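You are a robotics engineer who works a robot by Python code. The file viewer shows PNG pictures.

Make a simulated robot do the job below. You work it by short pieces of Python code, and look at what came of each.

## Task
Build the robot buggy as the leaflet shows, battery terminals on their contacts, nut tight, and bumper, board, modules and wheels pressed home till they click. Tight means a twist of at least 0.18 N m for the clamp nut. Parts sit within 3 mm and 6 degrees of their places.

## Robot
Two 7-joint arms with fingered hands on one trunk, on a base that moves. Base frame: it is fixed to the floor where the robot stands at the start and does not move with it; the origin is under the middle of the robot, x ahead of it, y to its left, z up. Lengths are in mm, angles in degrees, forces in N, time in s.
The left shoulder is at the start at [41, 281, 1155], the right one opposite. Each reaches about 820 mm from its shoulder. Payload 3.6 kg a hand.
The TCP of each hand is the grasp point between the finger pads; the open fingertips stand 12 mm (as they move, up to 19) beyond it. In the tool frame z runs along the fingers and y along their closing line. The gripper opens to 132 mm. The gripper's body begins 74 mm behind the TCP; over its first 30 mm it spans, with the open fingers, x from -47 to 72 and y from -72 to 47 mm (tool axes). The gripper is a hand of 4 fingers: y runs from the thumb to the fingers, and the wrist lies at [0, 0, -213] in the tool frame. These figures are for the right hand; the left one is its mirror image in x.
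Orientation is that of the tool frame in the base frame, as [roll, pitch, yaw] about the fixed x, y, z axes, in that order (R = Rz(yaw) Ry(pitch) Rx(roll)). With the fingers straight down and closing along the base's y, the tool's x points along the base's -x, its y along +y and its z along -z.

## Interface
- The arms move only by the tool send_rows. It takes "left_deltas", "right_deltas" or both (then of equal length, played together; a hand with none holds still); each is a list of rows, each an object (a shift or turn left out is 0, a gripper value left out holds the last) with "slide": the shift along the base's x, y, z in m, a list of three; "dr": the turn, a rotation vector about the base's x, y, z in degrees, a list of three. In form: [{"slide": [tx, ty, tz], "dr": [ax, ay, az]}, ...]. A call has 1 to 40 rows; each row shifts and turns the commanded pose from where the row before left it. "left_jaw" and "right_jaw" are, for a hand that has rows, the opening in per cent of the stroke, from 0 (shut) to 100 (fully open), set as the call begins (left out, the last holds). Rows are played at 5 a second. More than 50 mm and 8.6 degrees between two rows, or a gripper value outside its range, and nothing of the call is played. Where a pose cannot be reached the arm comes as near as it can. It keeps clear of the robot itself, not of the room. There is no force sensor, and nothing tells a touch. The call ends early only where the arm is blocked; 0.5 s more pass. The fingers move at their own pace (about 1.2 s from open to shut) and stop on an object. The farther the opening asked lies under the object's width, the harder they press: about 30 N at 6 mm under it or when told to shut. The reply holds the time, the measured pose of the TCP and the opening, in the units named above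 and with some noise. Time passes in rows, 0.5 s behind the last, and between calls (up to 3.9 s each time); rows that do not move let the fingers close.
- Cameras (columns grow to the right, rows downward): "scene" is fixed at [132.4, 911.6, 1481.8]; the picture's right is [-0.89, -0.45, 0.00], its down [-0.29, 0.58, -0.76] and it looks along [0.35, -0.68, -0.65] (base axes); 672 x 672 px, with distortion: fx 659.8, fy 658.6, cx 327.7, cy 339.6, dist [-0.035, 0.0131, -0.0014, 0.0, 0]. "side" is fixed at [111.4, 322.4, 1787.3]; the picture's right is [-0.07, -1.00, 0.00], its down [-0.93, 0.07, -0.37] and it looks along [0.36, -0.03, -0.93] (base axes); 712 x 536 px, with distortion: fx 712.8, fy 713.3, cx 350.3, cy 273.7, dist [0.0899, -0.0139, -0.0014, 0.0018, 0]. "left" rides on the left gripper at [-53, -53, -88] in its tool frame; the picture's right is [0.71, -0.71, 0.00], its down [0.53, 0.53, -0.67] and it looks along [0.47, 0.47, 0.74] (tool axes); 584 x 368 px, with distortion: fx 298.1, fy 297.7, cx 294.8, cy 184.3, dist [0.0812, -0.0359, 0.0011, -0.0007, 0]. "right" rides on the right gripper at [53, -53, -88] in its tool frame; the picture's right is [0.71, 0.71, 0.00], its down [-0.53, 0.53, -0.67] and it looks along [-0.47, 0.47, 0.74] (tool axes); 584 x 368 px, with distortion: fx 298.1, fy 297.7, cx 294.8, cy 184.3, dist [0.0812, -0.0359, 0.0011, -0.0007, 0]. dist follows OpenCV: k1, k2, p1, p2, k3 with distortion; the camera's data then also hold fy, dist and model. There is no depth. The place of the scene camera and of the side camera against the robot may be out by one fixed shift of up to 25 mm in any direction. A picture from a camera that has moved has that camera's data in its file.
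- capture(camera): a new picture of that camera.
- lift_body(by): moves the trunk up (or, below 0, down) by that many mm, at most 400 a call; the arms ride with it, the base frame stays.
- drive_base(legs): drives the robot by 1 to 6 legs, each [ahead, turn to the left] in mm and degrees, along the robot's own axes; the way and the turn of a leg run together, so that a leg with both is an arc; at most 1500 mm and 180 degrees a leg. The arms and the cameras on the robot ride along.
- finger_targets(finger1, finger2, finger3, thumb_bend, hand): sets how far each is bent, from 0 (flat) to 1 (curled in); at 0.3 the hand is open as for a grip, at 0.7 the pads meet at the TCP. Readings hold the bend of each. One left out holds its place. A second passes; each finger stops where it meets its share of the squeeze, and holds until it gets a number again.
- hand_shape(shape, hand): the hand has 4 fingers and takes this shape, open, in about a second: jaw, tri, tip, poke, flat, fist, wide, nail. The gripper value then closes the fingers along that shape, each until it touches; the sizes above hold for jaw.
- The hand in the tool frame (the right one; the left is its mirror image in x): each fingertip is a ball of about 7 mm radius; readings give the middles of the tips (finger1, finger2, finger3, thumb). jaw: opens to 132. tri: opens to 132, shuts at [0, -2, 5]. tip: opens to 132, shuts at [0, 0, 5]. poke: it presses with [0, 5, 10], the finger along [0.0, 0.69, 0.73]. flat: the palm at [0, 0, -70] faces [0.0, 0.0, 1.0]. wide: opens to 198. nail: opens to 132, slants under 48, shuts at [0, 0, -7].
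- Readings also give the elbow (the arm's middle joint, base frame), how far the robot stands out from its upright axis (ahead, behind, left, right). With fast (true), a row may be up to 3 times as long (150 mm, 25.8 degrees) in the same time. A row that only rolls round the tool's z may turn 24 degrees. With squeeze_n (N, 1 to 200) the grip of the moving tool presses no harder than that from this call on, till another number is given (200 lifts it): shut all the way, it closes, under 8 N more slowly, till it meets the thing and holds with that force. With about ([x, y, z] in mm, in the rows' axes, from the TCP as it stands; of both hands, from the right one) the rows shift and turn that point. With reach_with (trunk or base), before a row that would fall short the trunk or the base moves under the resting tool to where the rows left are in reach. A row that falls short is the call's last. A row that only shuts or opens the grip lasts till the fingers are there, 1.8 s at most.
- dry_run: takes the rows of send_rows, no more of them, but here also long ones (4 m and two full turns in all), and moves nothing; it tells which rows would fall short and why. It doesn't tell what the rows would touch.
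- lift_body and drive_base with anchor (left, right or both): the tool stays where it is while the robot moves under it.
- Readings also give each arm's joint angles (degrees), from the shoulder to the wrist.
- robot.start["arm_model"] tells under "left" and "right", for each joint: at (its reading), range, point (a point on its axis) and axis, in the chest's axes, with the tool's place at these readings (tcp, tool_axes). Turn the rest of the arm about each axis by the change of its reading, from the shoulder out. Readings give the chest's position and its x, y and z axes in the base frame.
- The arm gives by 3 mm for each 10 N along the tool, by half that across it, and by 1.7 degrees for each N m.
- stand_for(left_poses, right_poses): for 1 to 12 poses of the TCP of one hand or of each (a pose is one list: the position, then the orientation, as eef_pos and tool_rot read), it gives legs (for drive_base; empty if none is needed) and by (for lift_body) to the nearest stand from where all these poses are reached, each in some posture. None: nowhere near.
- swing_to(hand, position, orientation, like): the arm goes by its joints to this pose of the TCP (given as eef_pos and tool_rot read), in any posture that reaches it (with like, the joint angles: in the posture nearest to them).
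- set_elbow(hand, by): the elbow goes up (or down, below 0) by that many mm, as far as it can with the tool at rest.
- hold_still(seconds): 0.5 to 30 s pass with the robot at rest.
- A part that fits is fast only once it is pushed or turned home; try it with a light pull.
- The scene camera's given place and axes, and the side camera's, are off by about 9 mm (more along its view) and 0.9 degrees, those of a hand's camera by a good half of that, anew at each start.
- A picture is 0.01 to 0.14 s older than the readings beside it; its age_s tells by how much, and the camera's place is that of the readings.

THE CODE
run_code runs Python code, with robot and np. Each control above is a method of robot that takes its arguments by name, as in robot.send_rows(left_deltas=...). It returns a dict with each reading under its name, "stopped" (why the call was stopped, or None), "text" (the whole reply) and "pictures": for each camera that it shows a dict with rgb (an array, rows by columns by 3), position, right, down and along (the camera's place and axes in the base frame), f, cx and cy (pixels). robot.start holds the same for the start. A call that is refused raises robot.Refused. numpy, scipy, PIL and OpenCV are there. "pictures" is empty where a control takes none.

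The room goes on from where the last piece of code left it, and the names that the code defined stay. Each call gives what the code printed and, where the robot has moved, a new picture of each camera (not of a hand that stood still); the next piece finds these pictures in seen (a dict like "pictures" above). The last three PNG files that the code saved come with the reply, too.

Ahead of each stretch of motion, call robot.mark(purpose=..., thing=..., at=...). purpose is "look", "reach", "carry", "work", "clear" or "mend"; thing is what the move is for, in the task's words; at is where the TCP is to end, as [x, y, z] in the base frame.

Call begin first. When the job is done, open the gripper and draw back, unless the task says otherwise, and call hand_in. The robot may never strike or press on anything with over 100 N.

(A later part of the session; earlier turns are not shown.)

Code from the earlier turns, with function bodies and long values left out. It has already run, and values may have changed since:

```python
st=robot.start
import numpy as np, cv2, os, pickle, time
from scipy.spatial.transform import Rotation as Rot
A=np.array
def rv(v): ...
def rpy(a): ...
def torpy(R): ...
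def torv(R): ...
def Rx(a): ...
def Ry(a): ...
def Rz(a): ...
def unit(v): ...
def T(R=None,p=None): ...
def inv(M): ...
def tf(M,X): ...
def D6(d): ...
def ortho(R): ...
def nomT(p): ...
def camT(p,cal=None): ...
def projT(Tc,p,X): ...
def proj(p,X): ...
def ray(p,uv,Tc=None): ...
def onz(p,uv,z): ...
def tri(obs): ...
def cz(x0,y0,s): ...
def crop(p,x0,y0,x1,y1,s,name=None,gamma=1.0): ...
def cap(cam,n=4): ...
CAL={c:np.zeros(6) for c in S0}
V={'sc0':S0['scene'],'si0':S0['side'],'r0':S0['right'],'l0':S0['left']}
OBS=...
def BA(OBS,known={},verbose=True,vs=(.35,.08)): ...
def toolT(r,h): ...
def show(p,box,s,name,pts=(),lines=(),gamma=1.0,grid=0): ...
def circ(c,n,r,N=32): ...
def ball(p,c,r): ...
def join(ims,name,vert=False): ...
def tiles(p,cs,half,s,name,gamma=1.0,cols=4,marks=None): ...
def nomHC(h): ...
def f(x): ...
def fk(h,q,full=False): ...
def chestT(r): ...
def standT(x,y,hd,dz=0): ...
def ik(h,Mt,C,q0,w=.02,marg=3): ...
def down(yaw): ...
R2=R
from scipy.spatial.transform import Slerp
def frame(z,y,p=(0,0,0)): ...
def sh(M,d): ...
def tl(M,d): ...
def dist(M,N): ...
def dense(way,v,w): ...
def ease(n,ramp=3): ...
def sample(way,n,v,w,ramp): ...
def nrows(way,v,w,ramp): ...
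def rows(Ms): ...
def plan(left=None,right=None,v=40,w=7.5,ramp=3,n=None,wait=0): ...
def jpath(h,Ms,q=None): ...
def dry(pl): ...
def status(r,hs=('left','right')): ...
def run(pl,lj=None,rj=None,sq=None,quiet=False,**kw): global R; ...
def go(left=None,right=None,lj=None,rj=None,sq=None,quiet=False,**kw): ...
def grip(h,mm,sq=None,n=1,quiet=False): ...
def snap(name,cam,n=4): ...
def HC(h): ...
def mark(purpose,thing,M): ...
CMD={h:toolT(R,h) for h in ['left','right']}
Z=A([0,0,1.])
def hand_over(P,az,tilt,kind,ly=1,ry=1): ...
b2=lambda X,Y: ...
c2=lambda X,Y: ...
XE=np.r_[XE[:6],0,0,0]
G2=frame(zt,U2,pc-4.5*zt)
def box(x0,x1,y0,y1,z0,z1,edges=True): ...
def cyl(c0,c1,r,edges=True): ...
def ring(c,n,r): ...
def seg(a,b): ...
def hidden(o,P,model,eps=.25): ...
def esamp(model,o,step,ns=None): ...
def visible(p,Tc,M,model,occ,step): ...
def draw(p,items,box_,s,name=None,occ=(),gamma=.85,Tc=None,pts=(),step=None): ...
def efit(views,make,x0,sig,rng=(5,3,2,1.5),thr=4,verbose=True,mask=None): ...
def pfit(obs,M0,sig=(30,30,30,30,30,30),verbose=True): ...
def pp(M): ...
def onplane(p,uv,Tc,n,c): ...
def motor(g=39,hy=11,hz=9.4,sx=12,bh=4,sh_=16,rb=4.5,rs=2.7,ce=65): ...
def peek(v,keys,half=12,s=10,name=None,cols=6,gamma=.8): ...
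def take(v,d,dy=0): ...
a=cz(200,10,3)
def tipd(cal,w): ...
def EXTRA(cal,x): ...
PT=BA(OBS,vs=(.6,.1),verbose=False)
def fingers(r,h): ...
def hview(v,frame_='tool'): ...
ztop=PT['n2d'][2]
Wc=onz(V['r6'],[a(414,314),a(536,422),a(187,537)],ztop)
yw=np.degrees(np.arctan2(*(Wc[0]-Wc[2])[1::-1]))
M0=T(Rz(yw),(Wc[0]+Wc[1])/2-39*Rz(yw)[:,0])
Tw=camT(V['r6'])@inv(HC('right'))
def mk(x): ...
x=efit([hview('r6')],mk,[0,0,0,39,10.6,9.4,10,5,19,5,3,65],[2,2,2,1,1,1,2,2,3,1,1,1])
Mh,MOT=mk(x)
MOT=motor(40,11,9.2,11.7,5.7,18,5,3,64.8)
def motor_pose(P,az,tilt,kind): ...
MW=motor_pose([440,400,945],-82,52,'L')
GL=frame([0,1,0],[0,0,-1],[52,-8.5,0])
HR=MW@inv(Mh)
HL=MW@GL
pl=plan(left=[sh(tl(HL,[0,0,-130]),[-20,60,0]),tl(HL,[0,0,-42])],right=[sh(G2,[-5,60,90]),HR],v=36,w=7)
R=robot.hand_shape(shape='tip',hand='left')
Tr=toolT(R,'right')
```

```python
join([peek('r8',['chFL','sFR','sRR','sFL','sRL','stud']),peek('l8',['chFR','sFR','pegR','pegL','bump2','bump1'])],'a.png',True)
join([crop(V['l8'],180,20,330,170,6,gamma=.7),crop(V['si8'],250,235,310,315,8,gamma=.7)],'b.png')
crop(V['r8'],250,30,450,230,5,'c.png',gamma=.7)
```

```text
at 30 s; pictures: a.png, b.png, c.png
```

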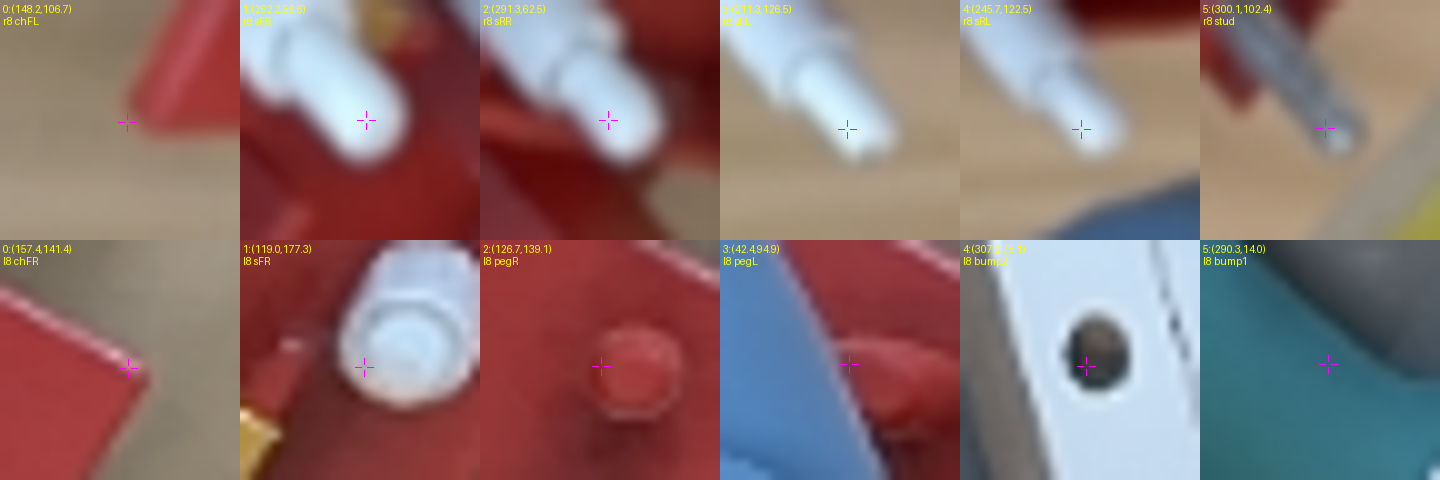

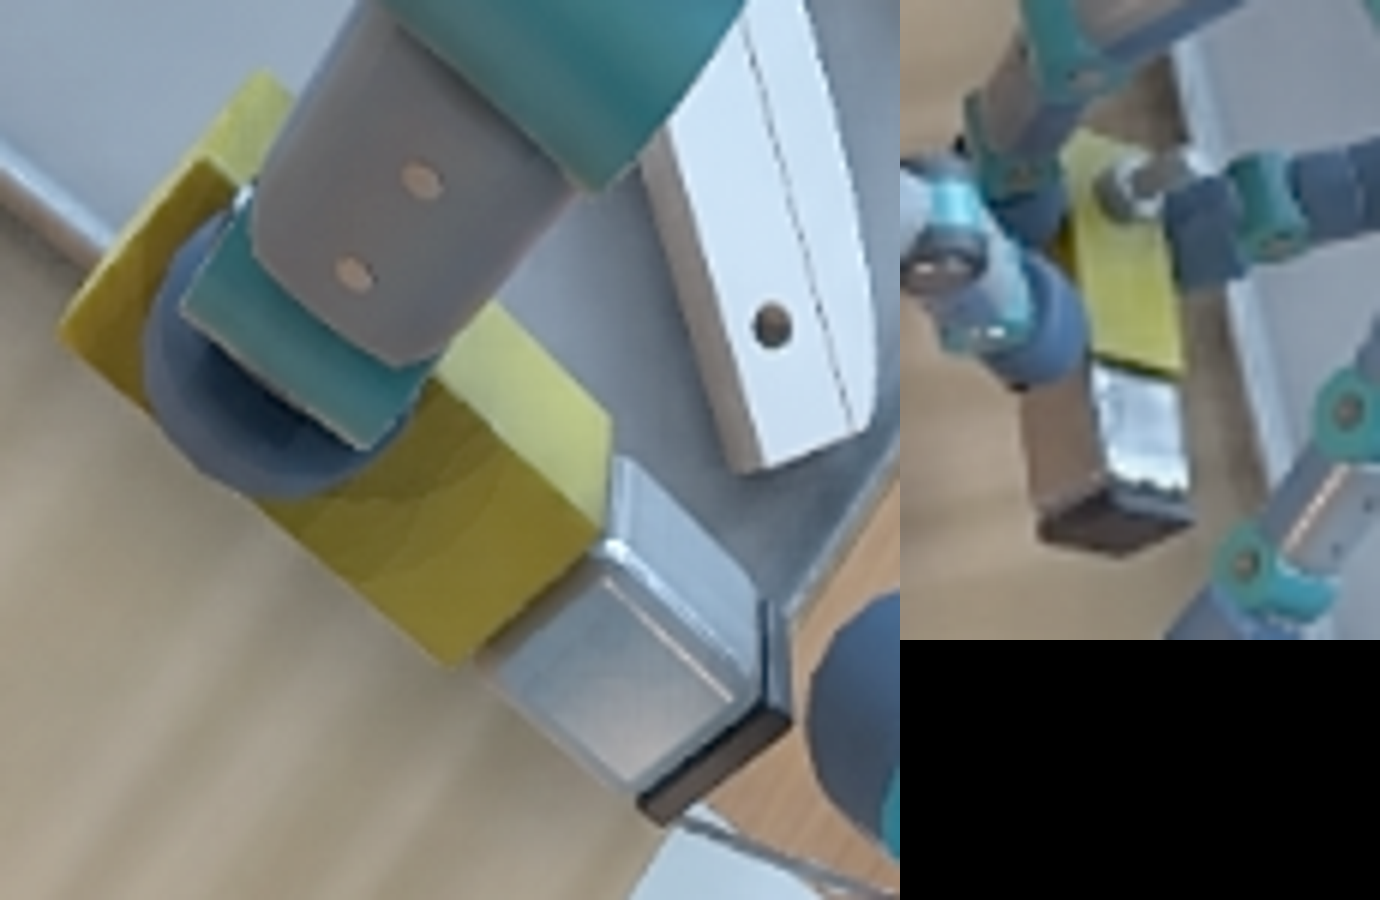

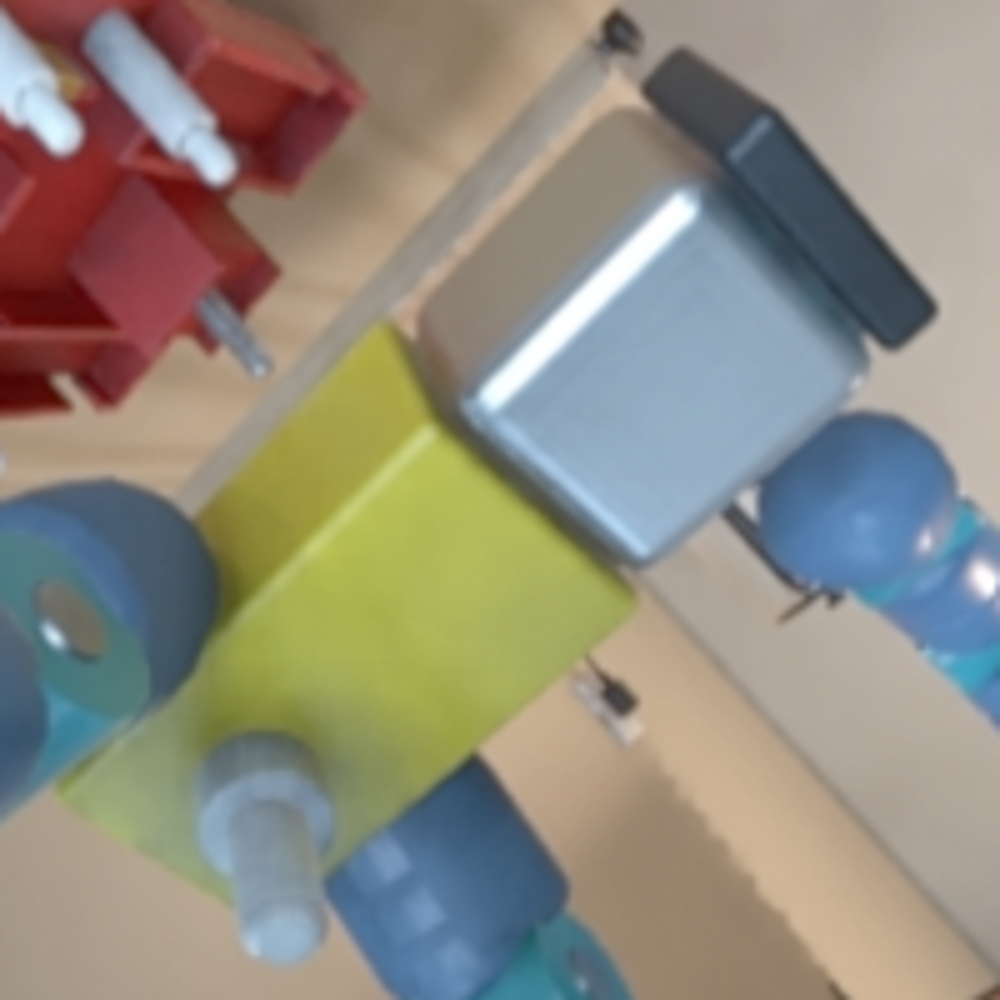

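```python
take('r8',{'chFL':(148,132),'sFR':(372,135),'sRR':(630,138),'sFL':(870,143),'sRL':(1103,138),'stud':(1342,140)})
take('l8',{'chFR':(150,374),'sFR':(405,350),'pegR':(635,372),'bump2':(1098,352)},240)
a=cz(180,20,6); b=cz(250,30,5)
OBS.update({'h1':{'l8':a(611,418),'r8':b(436,420)},'h2':{'l8':a(603,534),'r8':b(640,600)},'h3':{'l8':a(263,65),'r8':b(55,793)},'h4':{'l8':a(792,720),'r8':b(940,312)}})
PT=BA(OBS,vs=(.6,.1),verbose=False); print(CAL,XE); print(HC('right')[:3,3],HC('left')[:3,3]); print(tipd(CAL,XE[2]))
def errs(keys):
    for k in keys: print(k,PT[k],{v:round(float(np.linalg.norm(proj(V[v],PT[k])[0]-uv)),1) for v,uv in OBS[k].items()})
def voffs(vs):
    for v in vs:
        M=nomT(V[v])@D6(CAL[V[v]['cam']]); print(v,V[v]['Tfix'][:3,3]-M[:3,3],torv(V[v]['Tfix'][:3,:3]@M[:3,:3].T))
errs(['h1','h2','h3','h4','chFL','chFR','sFR','stud','bump2','bar']); voffs(['l8','r8','r2','r4','r5'])
print(np.linalg.norm(PT['h1']-PT['h2']),np.linalg.norm(PT['h1']-PT['h3']))
obs=[(V['l8'],camT(V['l8']),X,a(*uv)) for X,uv in [([0,-11,9.2],(205,156)),([0,-11,-9.2],(57,333)),([0,11,9.2],(263,65)),([40,-11,9.2],(603,534)),([40,-11,-9.2],(448,668)),([40,11,9.2],(611,418)),([64.8,-9,8],(792,720)),([64.8,-9,-8],(665,826))]]
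obs+=[(V['r8'],camT(V['r8']),X,b(*uv)) for X,uv in [([40,11,9.2],(436,420)),([40,-11,9.2],(640,600)),([0,11,9.2],(55,793)),([40,11,-9.2],(385,318)),([64.8,9,8],(770,110)),([64.8,-9,8],(940,312)),([64.8,9,-8],(684,44))]]
Mw=pfit(obs,MW)
def toolOf(v): return camT(V[v])@inv(HC(V[v]['cam']))
print('in right',pp(inv(toolOf('r8'))@Mw),'\nleft tool in motor frame',pp(inv(Mw)@toolOf('l8')))
```

```text
{'scene': array([-7.29, 11.21,  1.55, -0.03,  0.33,  0.36]), 'side': array([ 2.92, -0.23, 13.6 , -0.37, -0.24,  0.44]), 'right': array([-3.33, -3.58,  5.56, -0.56,  0.3 ,  0.1 ]), 'left': array([ 5.29, -6.39, -6.61, -0.36,  0.22,  0.62])} [ 68.78 -13.48   6.87  58.77 -40.08   7.47  -0.8    0.17  -0.1 ]
[ 49.9  -54.61 -81.47] [-55.74 -63.22 -88.65]
[18.47 18.56 18.78 19.1  18.05 18.84 19.39 17.94 18.77 19.56 17.9  18.92 18.38 18.66]
h1 [433.12 381.77 939.77] {'l8': 0.1, 'r8': 0.0}
h2 [431.57 394.76 956.29] {'l8': 0.4, 'r8': 0.2}
h3 [471.35 385.32 939.85] {'l8': 0.1, 'r8': 0.1}
h4 [407.01 392.31 954.5 ] {'l8': 0.2, 'r8': 0.1}
chFL [534.75 465.83 825.45] {'sc0': 0.2, 'r0': 0.5, 'r2': 0.6, 'si2': 0.1, 'r8': 0.1}
chFR [448.39 447.03 825.63] {'sc0': 0.3, 'r0': 0.5, 'r2': 0.7, 'si2': 0.7, 'l8': 0.6}
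sFR [452.2  480.08 856.62] {'sc0': 0.1, 'r2': 0.8, 'r8': 0.2, 'l8': 0.5}
stud [465.4  581.27 865.58] {'sc0': 0.3, 'r0': 0.6, 'r2': 0.4, 'l0': 0.2, 'r8': 0.1}
bump2 [396.4  309.05 826.76] {'sc0': 0.1, 'r0': 0.1, 'l8': 0.1}
bar [418.34 106.86 821.61] {'si0': 0.1, 'sc0': 0.2, 'r0': 0.1, 'r4': 0.2, 'r5': 0.1, 'r7': 0.3}
l8 [0.33 0.31 0.06] [ 0.01 -0.03 -0.04]
r8 [-0.07 -0.28 -0.06] [-0.03 -0.03  0.  ]
r2 [ 0.06 -0.08 -0.28] [-0.01  0.02  0.07]
r4 [-0.09 -0.67  0.26] [-0.03 -0.    0.07]
r5 [-0.09  0.76  0.1 ] [ 0.02  0.01 -0.03]
21.073239877812963 38.395019281209784
pfit [ 1.18  4.33  2.46 -0.66  2.15 -0.81] res px [-2.26 -1.93 -2.75 -0.92 -2.69 -1.6   0.36  0.59  0.8   1.02  0.17  0.54  0.46  0.47 -0.06 -0.35  0.04 -1.37  2.25  0.73 -1.69  2.22  0.68 -1.78  0.95 -1.14
  0.62 -1.26  0.16 -0.21]
in right [-13.77   1.59   7.87 179.53  -6.87  -3.02] 
left tool in motor frame [ 51.16 -53.8   -0.02 -89.39  -2.06   0.86]
at 30 s; pictures: none, as the robot has not moved
```

```python
def corr(h,v,target):
    """commanded pose that brings the tool, seen in view v, to target"""
    return target@inv(toolOf(v))@V[v]['cmd'][h]
HL=corr('left','l8',Mw@GL)
mark('reach','motor in the right hand',HL)
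go(left=HL,v=14)
snap('l9','left');snap('r9','right')
join([draw(V['l9'],[(Mw,MOT)],(120,20,420,270),2.5),draw(V['r9'],[(Mw,MOT)],(220,0,520,250),2.5)],'a.png')
```

```text
left pos [417.9 401.2 949.9] err [-0.38  0.55  1.12] [ 0.16 -0.02  0.06] open 43.9 tip q [  67.   27.  -57.  106. -103.   68.   -8.]
   tips [[-95.3, -0.4, -9.0], [-0.2, 28.8, 4.9], [95.8, -0.1, -9.0], [0.1, -28.8, 5.2]] bend [0.05, 0.57, 0.05, 0.57]
t 31.8 stopped None chest z 1145.8
at 32 s; pictures: scene, left, side, a.png
```

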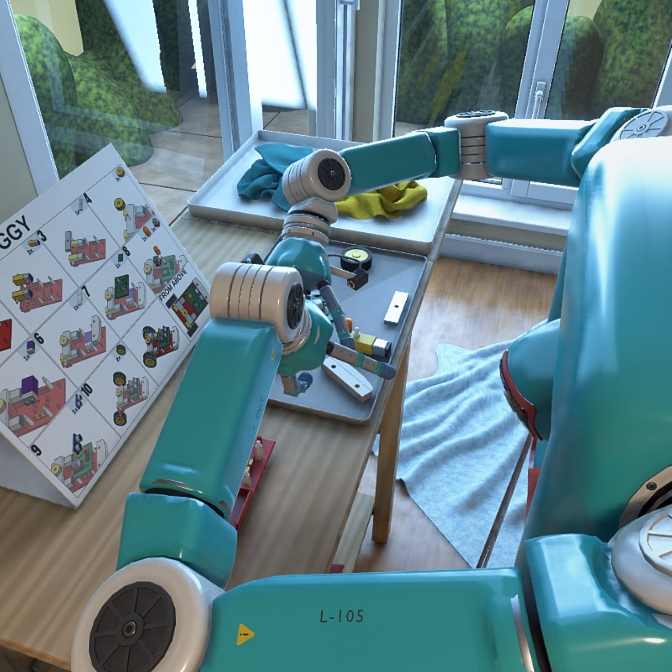

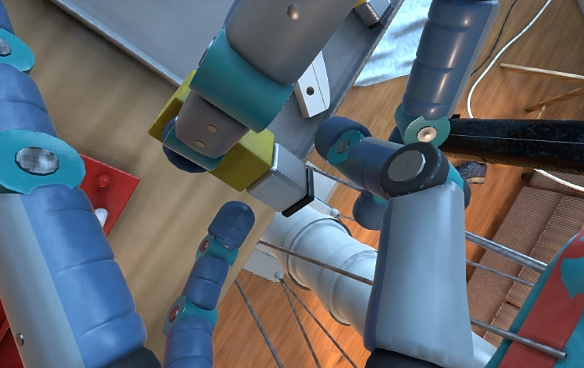

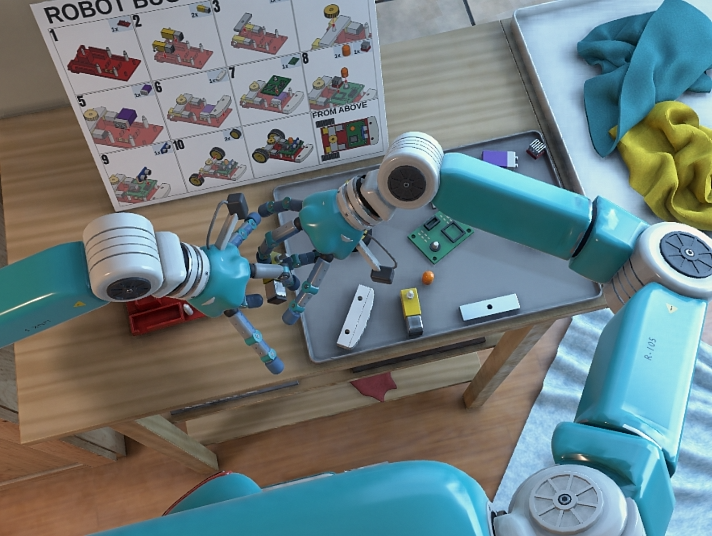

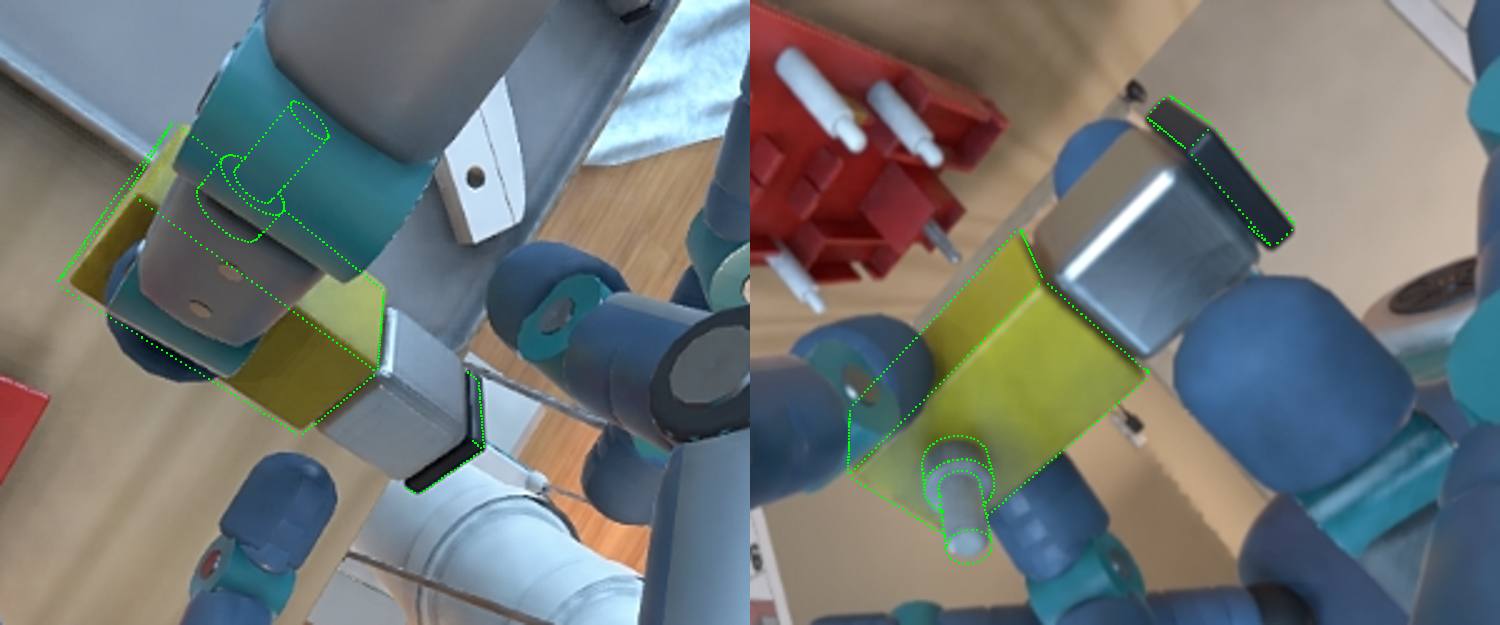

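```python
grip('left',0,sq=18)
snap('l10','left')
ok=10<R['left_opening']<21
if ok:
    mark('clear','motor',tl(CMD['right'],[0,0,-60]))
    grip('right',40)
    snap('l11','left');snap('r11','right')
    join([draw(V['l11'],[(Mw,MOT)],(120,20,420,270),2.5),draw(V['r11'],[(Mw,MOT)],(220,0,520,250),2.5)],'a.png')
    status(R,('left',))
```

```text
left pos [417.7 401.1 950. ] err [-0.58  0.45  1.22] [ 0.07 -0.13  0.16] open 14.4 tip q [  67.   27.  -57.  106. -103.   68.   -8.]
   tips [[-88.0, 0.1, -2.5], [0.1, 15.1, 4.9], [84.8, -0.2, -1.4], [0.0, -10.1, 5.3]] bend [0.13, 0.65, 0.16, 0.67]
t 33.7 stopped None chest z 1145.8
right pos [460.1 391.7 948.9] err [ 0.84 -0.58 -1.55] [-0.07 -0.11  0.01] open 41.4 tip q [ 54.  53. -51. 107. 109. -56. -40.]
   tips [[95.0, 0.8, -8.8], [-0.3, 27.4, 4.9], [-95.9, 0.2, -8.0], [0.0, -27.5, 4.9]] bend [0.07, 0.58, 0.07, 0.57]
t 35.2 stopped None chest z 1145.8
left pos [417.7 401.4 950. ] err [-0.58  0.75  1.22] [ 0.16 -0.02  0.16] open 14.4 tip q [  67.   27.  -57.  106. -103.   68.   -8.]
   tips [[-75.6, -0.2, 3.4], [0.1, 15.1, 4.9], [81.6, 0.2, 0.9], [0.0, -10.1, 5.3]] bend [0.27, 0.65, 0.19, 0.67]
t 35.2 stopped None chest z 1145.8
at 35 s; pictures: scene, right, left, side, a.png
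```

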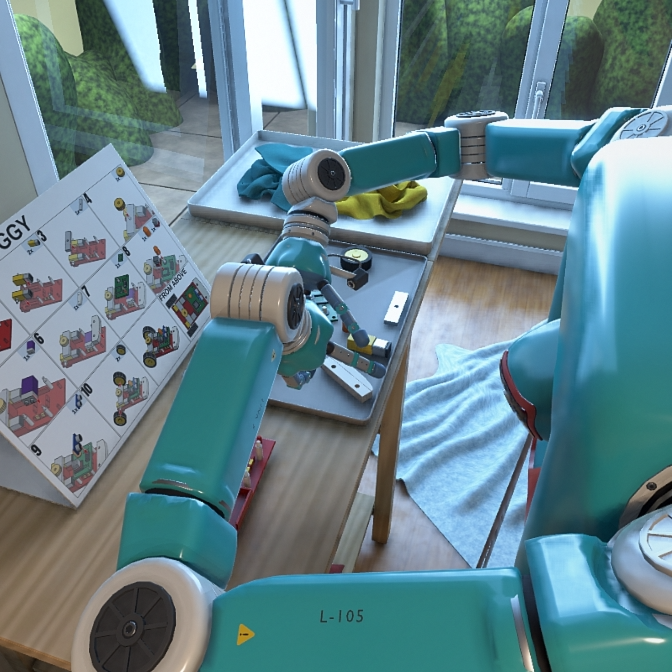

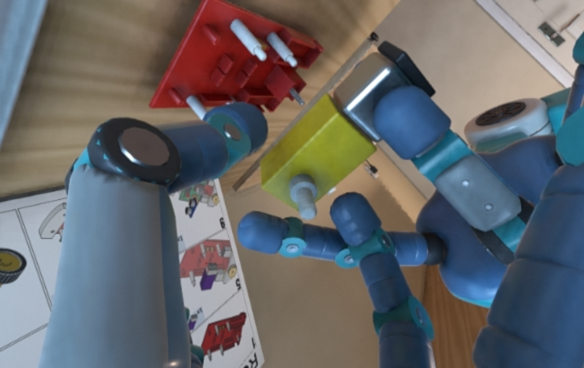

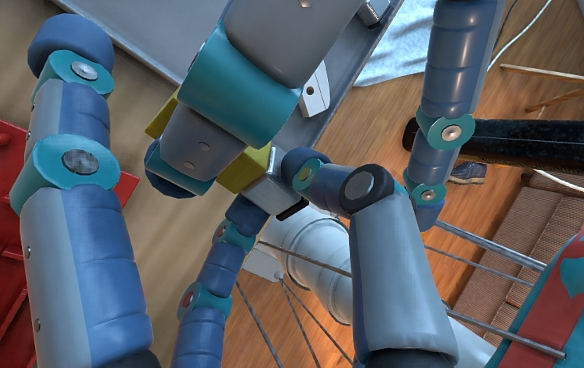

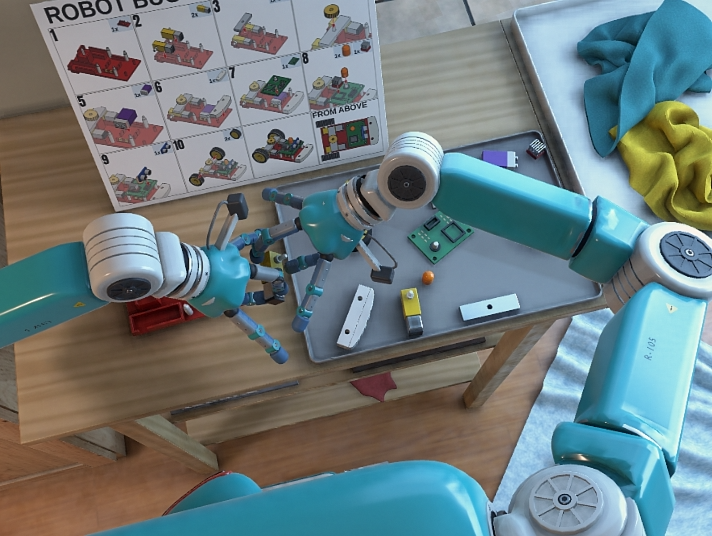

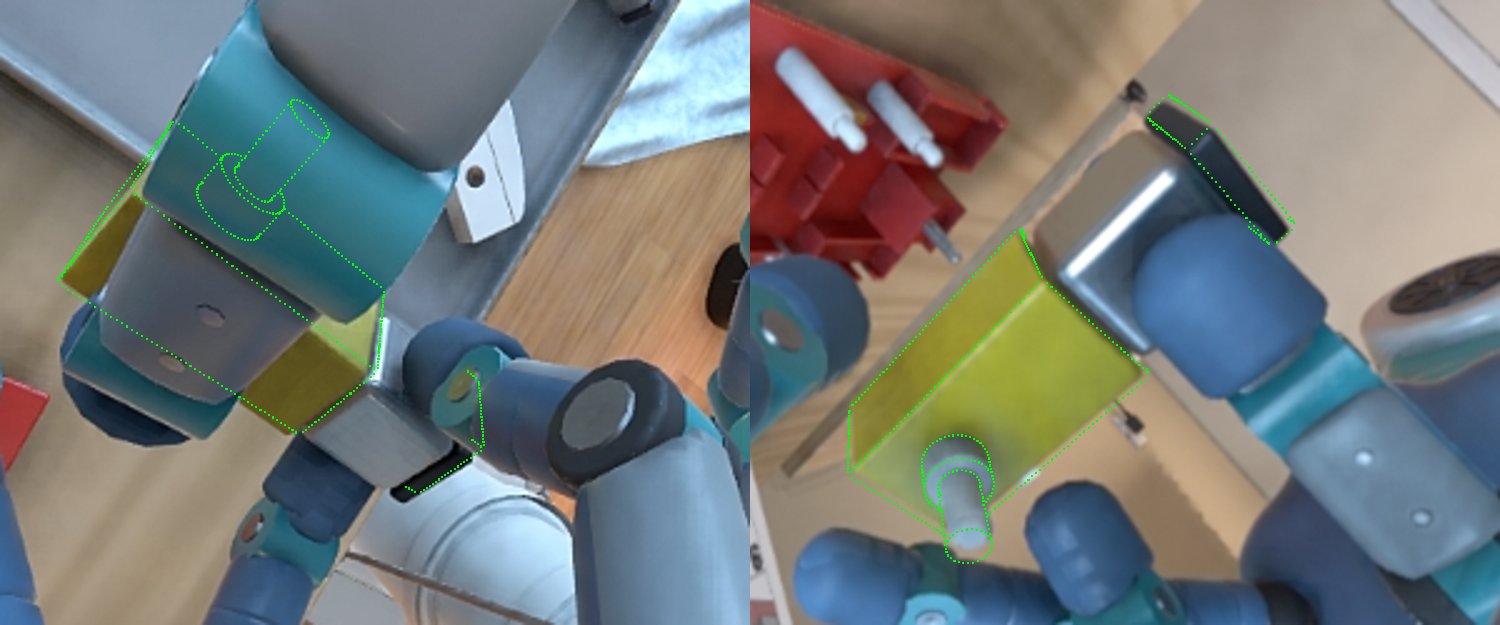

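```python
def wview(v,extra=(),both=True):
    p=V[v]; r=p['R']; occ=list(extra)
    for h in ('left','right'):
        if h==p['cam']: occ.append((toolOf(v),fingers(r,h)))
        elif both: occ.append((toolT(r,h),fingers(r,h)+[cyl([0,0,-72],[0,0,-260],48)]))
    return (p,camT(p),occ)
def mk(x): return (Mw@D6(x[:6]),motor(x[6],x[7],x[8],11.7,5.7,17.5,5,3,x[9]))
x=efit([wview('l8'),wview('r8')],mk,[0,0,0,0,0,0,39.5,10.8,9.1,64.8],[2,2,2,2,2,2,1,1,1,1],rng=(3,2,1.5))
Mw8,MOT=mk(x); print(x[6:])
def mk(x): return (Mw8@D6(x),MOT)
x=efit([wview('l11'),wview('r11')],mk,np.zeros(6),[2,2,2,3,3,3],rng=(5,3,2,1.5))
Mw11=Mw8@D6(x); Ml=inv(toolOf('l11'))@Mw11; print('motor in left',pp(Ml),' left in motor',pp(inv(Ml)))
def chassis(pi=21,po=41.5,pr=-26.5,pf=39.3,w=2.3,wh=10,hw=44,xr=-30.5,xf=127.5,sx0=50.2,sx1=95.8,sy=34,sh0=23,sh1=31,px=119.3,py=26,ph=11):
    m=[box(xr,xf,-hw,hw,-3,0),box(-14,14,-12.2,12.2,0,22),box(-14,-11.8,-12.2,12.2,22,25.5),box(11.8,14,-12.2,12.2,22,25.5),cyl([0,0,22],[0,0,40],2.7)]
    for s in (1,-1):
        B=lambda x0,x1,y0,y1:box(x0,x1,min(s*y0,s*y1),max(s*y0,s*y1),0,wh)
        m+=[B(pr-w,pf+w,pi-w,pi),B(pr-w,pr,pi,po),B(pf,pf+w,pi,po),B(pr-w,-21,po,po+w),B(-7,pf+w,po,po+w),cyl([px,s*py,0],[px,s*py,ph],2.7)]
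        for sx in (sx0,sx1): m+=[cyl([sx,s*sy,0],[sx,s*sy,sh0],4),cyl([sx,s*sy,sh0],[sx,s*sy,sh1],2.5)]
    return m
xdir=unit(((PT['chFL']+PT['chFR'])-(PT['pkL_ro']+PT['pkR_ro']))*[1,1,0]); yaw=np.degrees(np.arctan2(xdir[1],xdir[0]))
CH=T(Rz(yaw),[*PT['stud'][:2],(PT['chFL'][2]+PT['chFR'][2])/2]); print(pp(CH))
V['si3']['R']=V['si3']['R']; V['r2']['R']={k:x for k,x in R2.items() if k!='pictures'}
CP=A([21,41.5,-26.5,39.3,2.3,10,44,-30.5,127.5,50.2,95.8,34,23,31,119.3,26,11])
def mk(x): return (CH@T(Rz(x[3]),x[:3]),chassis(*x[4:]))
x=efit([wview('r2'),wview('r8',[(Mw8,MOT)]),wview('l8'),(V['sc0'],camT(V['sc0']),[]),(V['si3'],camT(V['si3']),[])],mk,np.r_[0,0,0,0,CP],np.r_[1,1,1,.5,np.ones(len(CP))*1.0],rng=(2,1.5,1.2))
CH,CHM=mk(x); CP=x[4:]; print(pp(CH))
join([draw(V['r2'],[(CH,CHM)],(135,0,315,160),5),draw(V['r8'],[(CH,CHM)],(140,0,335,140),5)],'a.png')
join([draw(V['l11'],[(Mw11,MOT)],(120,60,340,240),4,occ=wview('l11')[2]),draw(V['r11'],[(Mw11,MOT)],(240,30,460,230),4,occ=wview('r11')[2])],'b.png')
```

```text
fit [-0.21 -0.07  0.19  0.27  0.09  0.29 39.74 10.9   9.18 64.88] | n [(146, 196), (377, 416)] med px [0.23, 0.33]
[39.74 10.9   9.18 64.88]
fit [ 0.35 -0.4  -2.19  0.41 -1.84 -0.06] | n [(154, 162), (428, 477)] med px [0.53, 0.36]
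motor in left [-52.17   3.31   8.07  90.71  -0.1   -1.46]  left in motor [ 52.23  -8.14   2.08 -90.71   1.46  -0.12]
[465.4  581.27 825.54   0.     0.   -77.92]
fit [  0.01  -0.42  -0.05  -0.04  21.52  41.66 -26.52  38.61   2.88  10.87  44.49 -30.5  126.69  50.31  96.3   34.01  23.17  30.64 119.05  26.09  10.02] | n [(958, 1113), (926, 1191), (272, 282), (1130, 1232), (943, 1009)] med px [0.41, 0.3, 0.2, 0.31, 0.25]
[464.99 581.18 825.49   0.     0.   -77.96]
at 35 s; pictures: a.png, b.png
```

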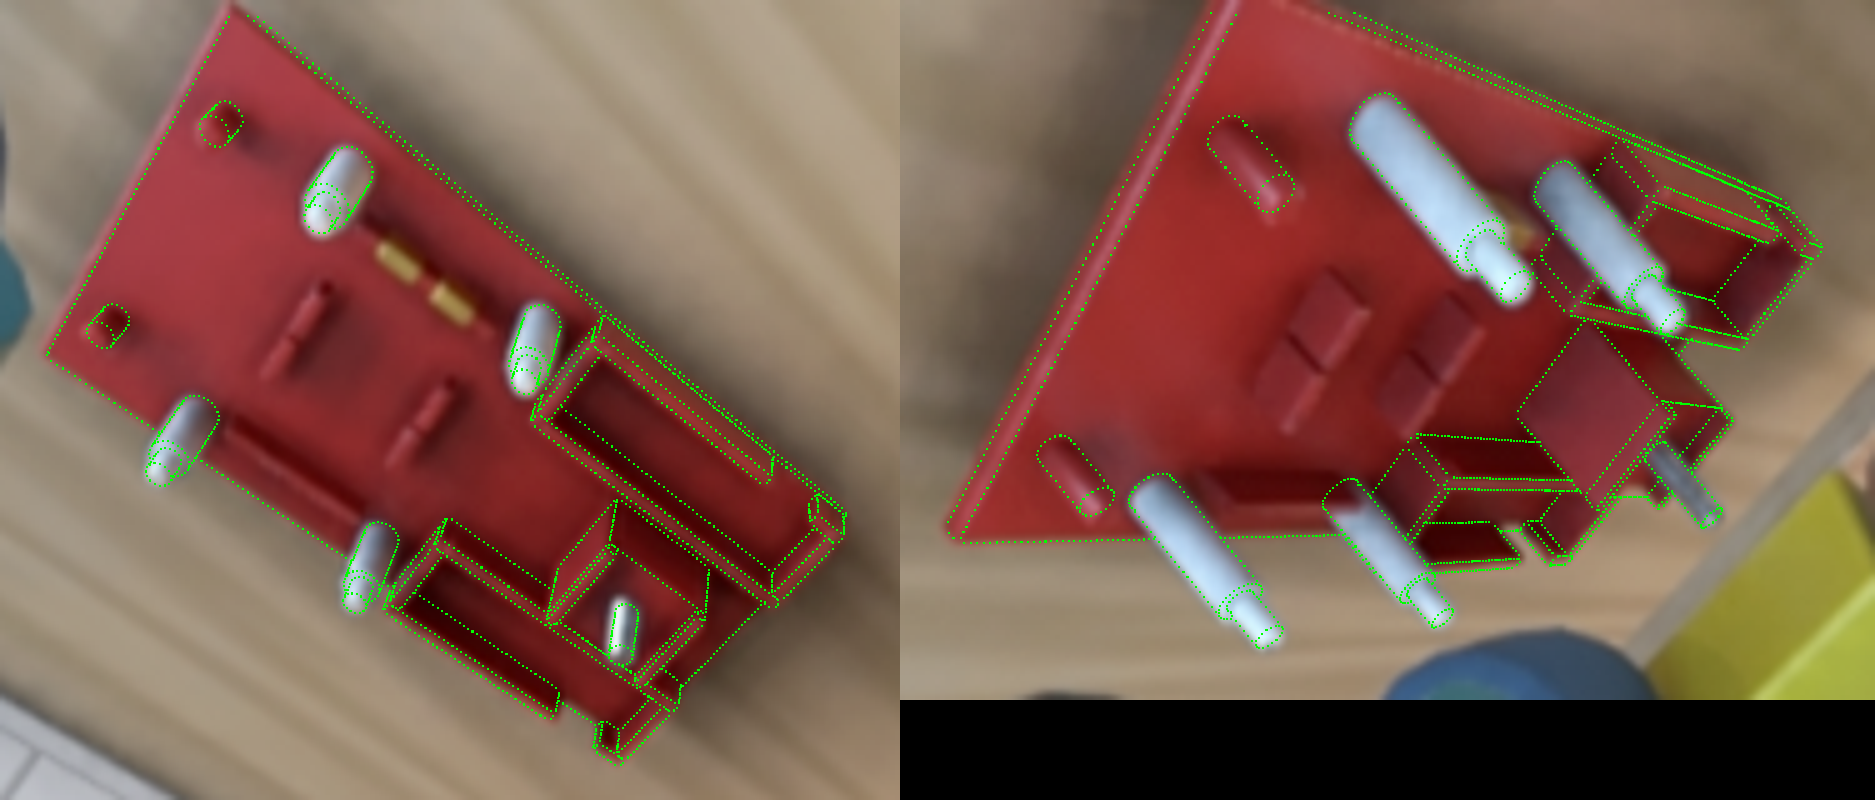

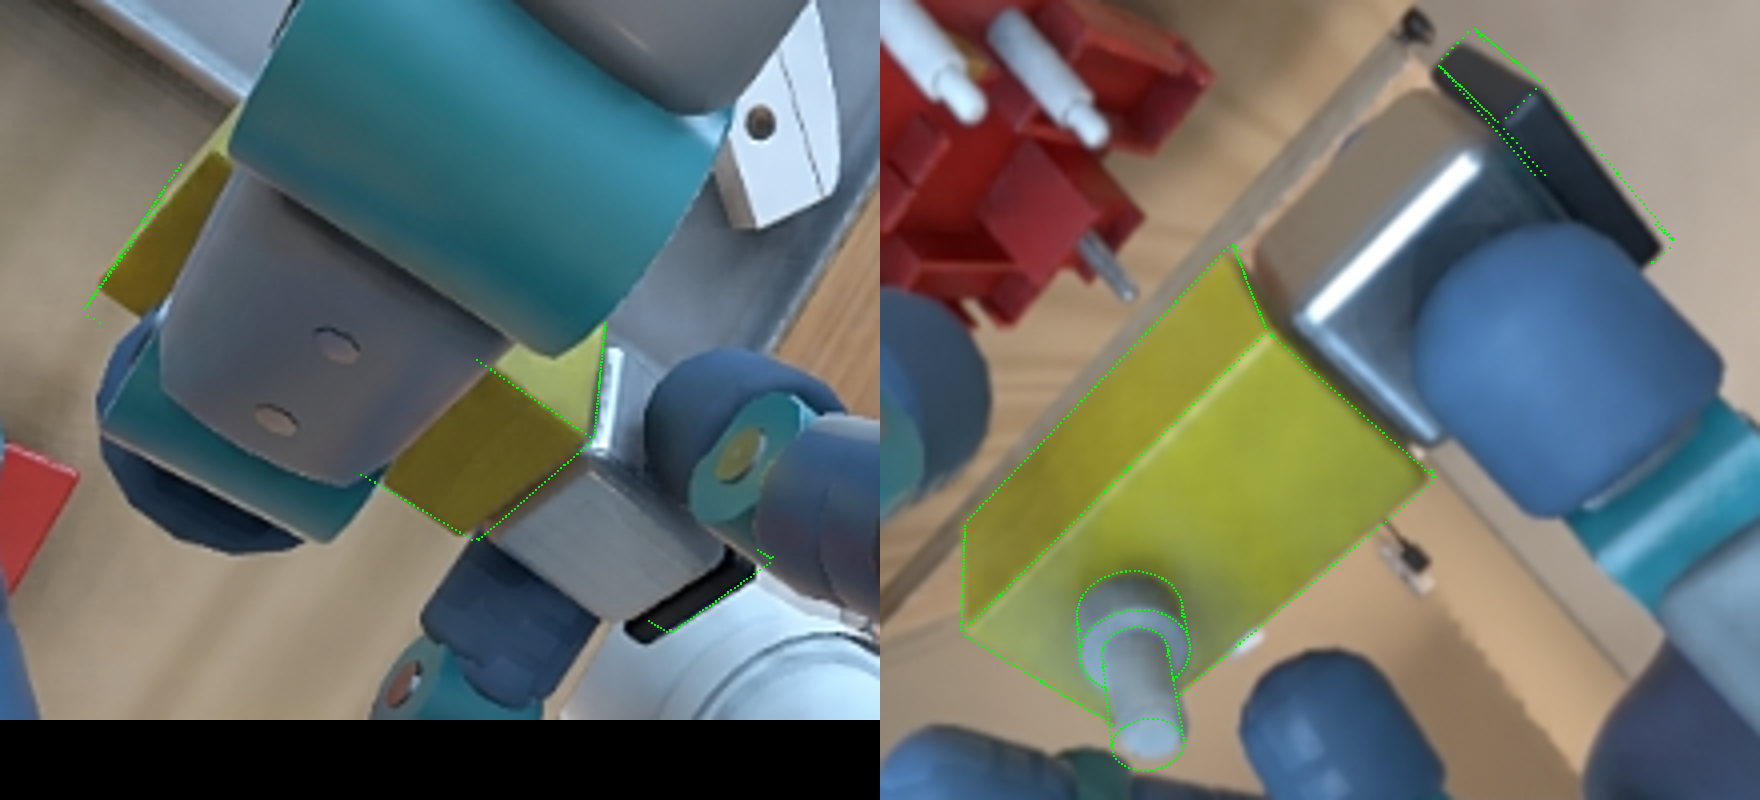

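```python
V['r0']['R']={k:x for k,x in st.items() if k not in('pictures','arm_model')}
ZF=PT['n2d'][2]-18.6; print('floor',ZF)
yw=np.degrees(np.arctan2(*(PT['m1c']-PT['m1a'])[1::-1])); M0=T(Rz(yw),[*(PT['m1a'][:2]+11*Rz(yw)[:2,1]),ZF+9.3])
fx=lambda v:(V[v],camT(V[v]),[])
x=efit([fx('sc4'),fx('si4'),wview('r0',both=False)],lambda x:(M0@T(Rz(x[3]),x[:3]),MOT),np.zeros(4),[3,3,1,3],rng=(3,2,1.5))
M1=M0@T(Rz(x[3]),x[:3]); print(pp(M1))
G1=M1@frame([0,0,-1],[0,1,0],[19,0,6.0])
SEATL=T(np.stack([[1,0,0],[0,0,-1],[0,1,0]],1),[-26.3,31.5,11])
PL=CH@SEATL@inv(Ml); print(pp(PL))
r0_=CMD['right']; back=tl(r0_,[0,0,-75])
mid=T(down(-85),[440,270,990])
pl=plan(right=[back,mid,sh(G1,[0,0,70])],left=[sh(CMD['left'],[0,4,0]),T(Slerp([0,1],Rot.from_matrix([CMD['left'][:3,:3],PL[:3,:3]]))(.3).as_matrix(),[440,470,950]),sh(PL,[0,0,38])],v=36,w=8)
# let the left hand wait until the right one is out
n=len(pl['right'])-1
lp=sample([CMD['left'],sh(PL,[-15,-30,75]),sh(PL,[0,0,38])],n-5,36,8,3); pl['left']=[CMD['left']]*5+lp
print(n,dry(pl)); print(jpath('left',pl['left'])[::5].round(0)); print(jpath('right',pl['right'])[::4].round(0))
print(A([np.r_[a_[:3,3],b_[:3,3],torpy(b_[:3,:3])] for a_,b_ in zip(pl['left'],pl['right'])])[::2].round(0))
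```

```text
floor 813.060992446915
fit [ 0.31  0.87  0.47 -2.14] | n [(139, 140), (142, 151), (133, 146)] med px [0.3, 0.36, 0.54]
[ 450.89  217.71  822.83    0.      0.   -177.01]
[503.24 562.83 844.63 179.3   -0.12 -79.42]
29 every row is in reach
left fingertips at the last pose, as now bent (base frame): [[489.0, 638.0, 880.0], [488.0, 560.0, 879.0], [518.0, 482.0, 883.0], [513.0, 565.0, 879.0]]
right fingertips at the last pose, as now bent (base frame): [[527.0, 221.0, 907.0], [434.0, 190.0, 893.0], [338.0, 211.0, 906.0], [431.0, 243.0, 893.0]]
[[  66.   27.  -57.  106. -103.   68.   -9.    0.]
 [  66.   27.  -57.  106. -103.   68.   -9.    0.]
 [  67.   28.  -57.  107. -108.   73.   12.    0.]
 [  70.   28.  -58.  105. -110.   82.   35.    0.]
 [  72.   27.  -58.   97. -108.   91.   54.    0.]
 [  74.   25.  -58.   86. -105.   99.   70.    0.]]
[[ 54.  52. -51. 106. 109. -56. -39.   0.]
 [ 54.  63. -45. 109. 116. -61. -37.   0.]
 [ 62.  70. -52. 121.  99. -60.   9.   0.]
 [ 73.  67. -59. 125.  92. -75.  49.   0.]
 [ 81.  61. -65. 120.  96. -91.  78.   0.]
 [ 78.  63. -68. 122.  93. -89. 109.   0.]
 [ 74.  66. -70. 124.  89. -85. 139.   0.]
 [ 69.  67. -71. 124.  85. -83. 165.   0.]]
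[[ 418.  401.  949.  459.  392.  950.  128.   -6. -171.]
 [ 418.  401.  949.  465.  370.  968.  128.   -6. -171.]
 [ 418.  401.  949.  472.  332.  996.  130.   -8. -175.]
 [ 419.  402.  948.  467.  321.  995.  138.  -12.  170.]
 [ 424.  412.  946.  462.  311.  994.  147.  -15.  155.]
 [ 432.  426.  943.  456.  301.  993.  156.  -14.  140.]
 [ 439.  440.  940.  451.  291.  992.  165.  -12.  124.]
 [ 446.  453.  937.  446.  281.  991.  173.   -7.  110.]
 [ 453.  467.  934.  441.  271.  989.  179.   -1.   96.]
 [ 461.  481.  931.  439.  262.  976.  180.    0.   81.]
 [ 468.  495.  928.  437.  252.  960.  180.    0.   65.]
 [ 475.  508.  925.  436.  243.  944.  180.    0.   49.]
 [ 483.  522.  922.  435.  234.  928.  180.    0.   33.]
 [ 491.  539.  912.  433.  225.  912.  180.    0.   17.]
 [ 502.  560.  887.  432.  218.  901.  180.    0.    5.]]
at 35 s; pictures: scene, side
```

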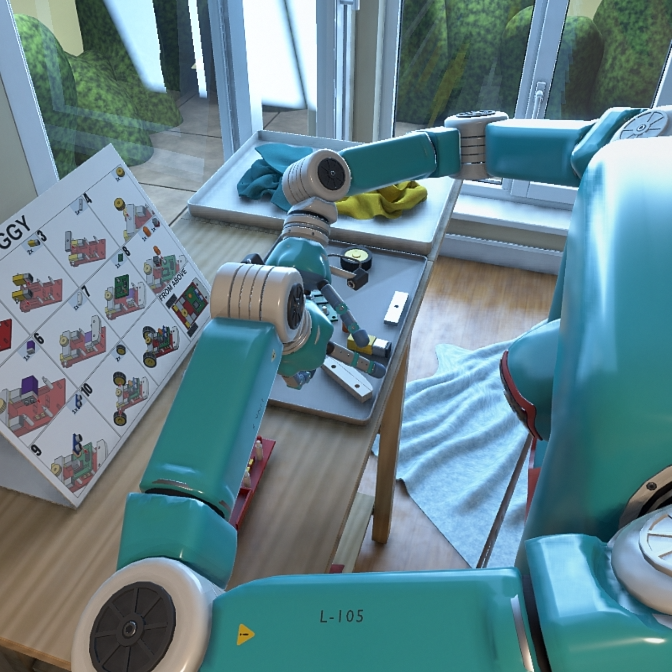

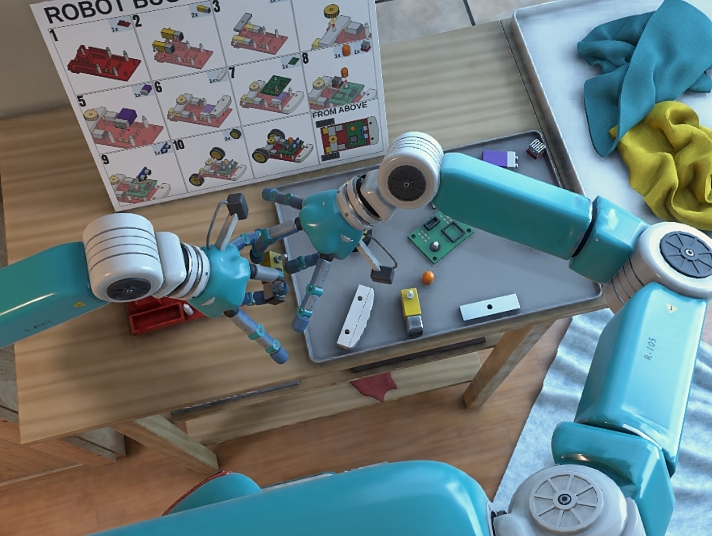

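```python
mark('carry','motor to the far pocket of the chassis',sh(PL,[0,0,38]))
run(pl)
snap('l12','left',6);snap('r12','right');snap('si12','side');snap('sc12','scene')
Tl=toolOf('l12')
draw(V['l12'],[(Tl@Ml,MOT),(CH,CHM)],(100,0,420,260),4.5,'a.png',occ=wview('l12')[2])
draw(V['r12'],[(M1,MOT)],(150,0,420,200),4,'b.png',occ=wview('r12')[2])
```

```text
left pos [503.  563.  885.7] err [-0.24  0.17  3.07] [ 0.04 -0.1   0.02] open 15.0 tip q [  72.   27.  -60.   82. -106.   96.   67.]
   tips [[-75.6, -0.2, 3.4], [-0.2, 14.1, 4.0], [82.9, -0.6, 1.1], [-0.5, -11.7, 4.5]] bend [0.27, 0.66, 0.18, 0.67]
right pos [432.  214.4 897.8] err [ 0.08 -2.32 -1.03] [-0.02  0.3  -0.09] open 41.6 tip q [ 72.  68. -74. 125.  86. -81. 167.]
   tips [[95.9, 0.4, -9.4], [-0.3, 27.4, 4.9], [-96.5, 0.3, -10.0], [0.0, -27.5, 4.9]] bend [0.06, 0.58, 0.05, 0.57]
t 42.2 stopped None chest z 1144.2
at 42 s; pictures: scene, right, left, side, a.png, b.png
```

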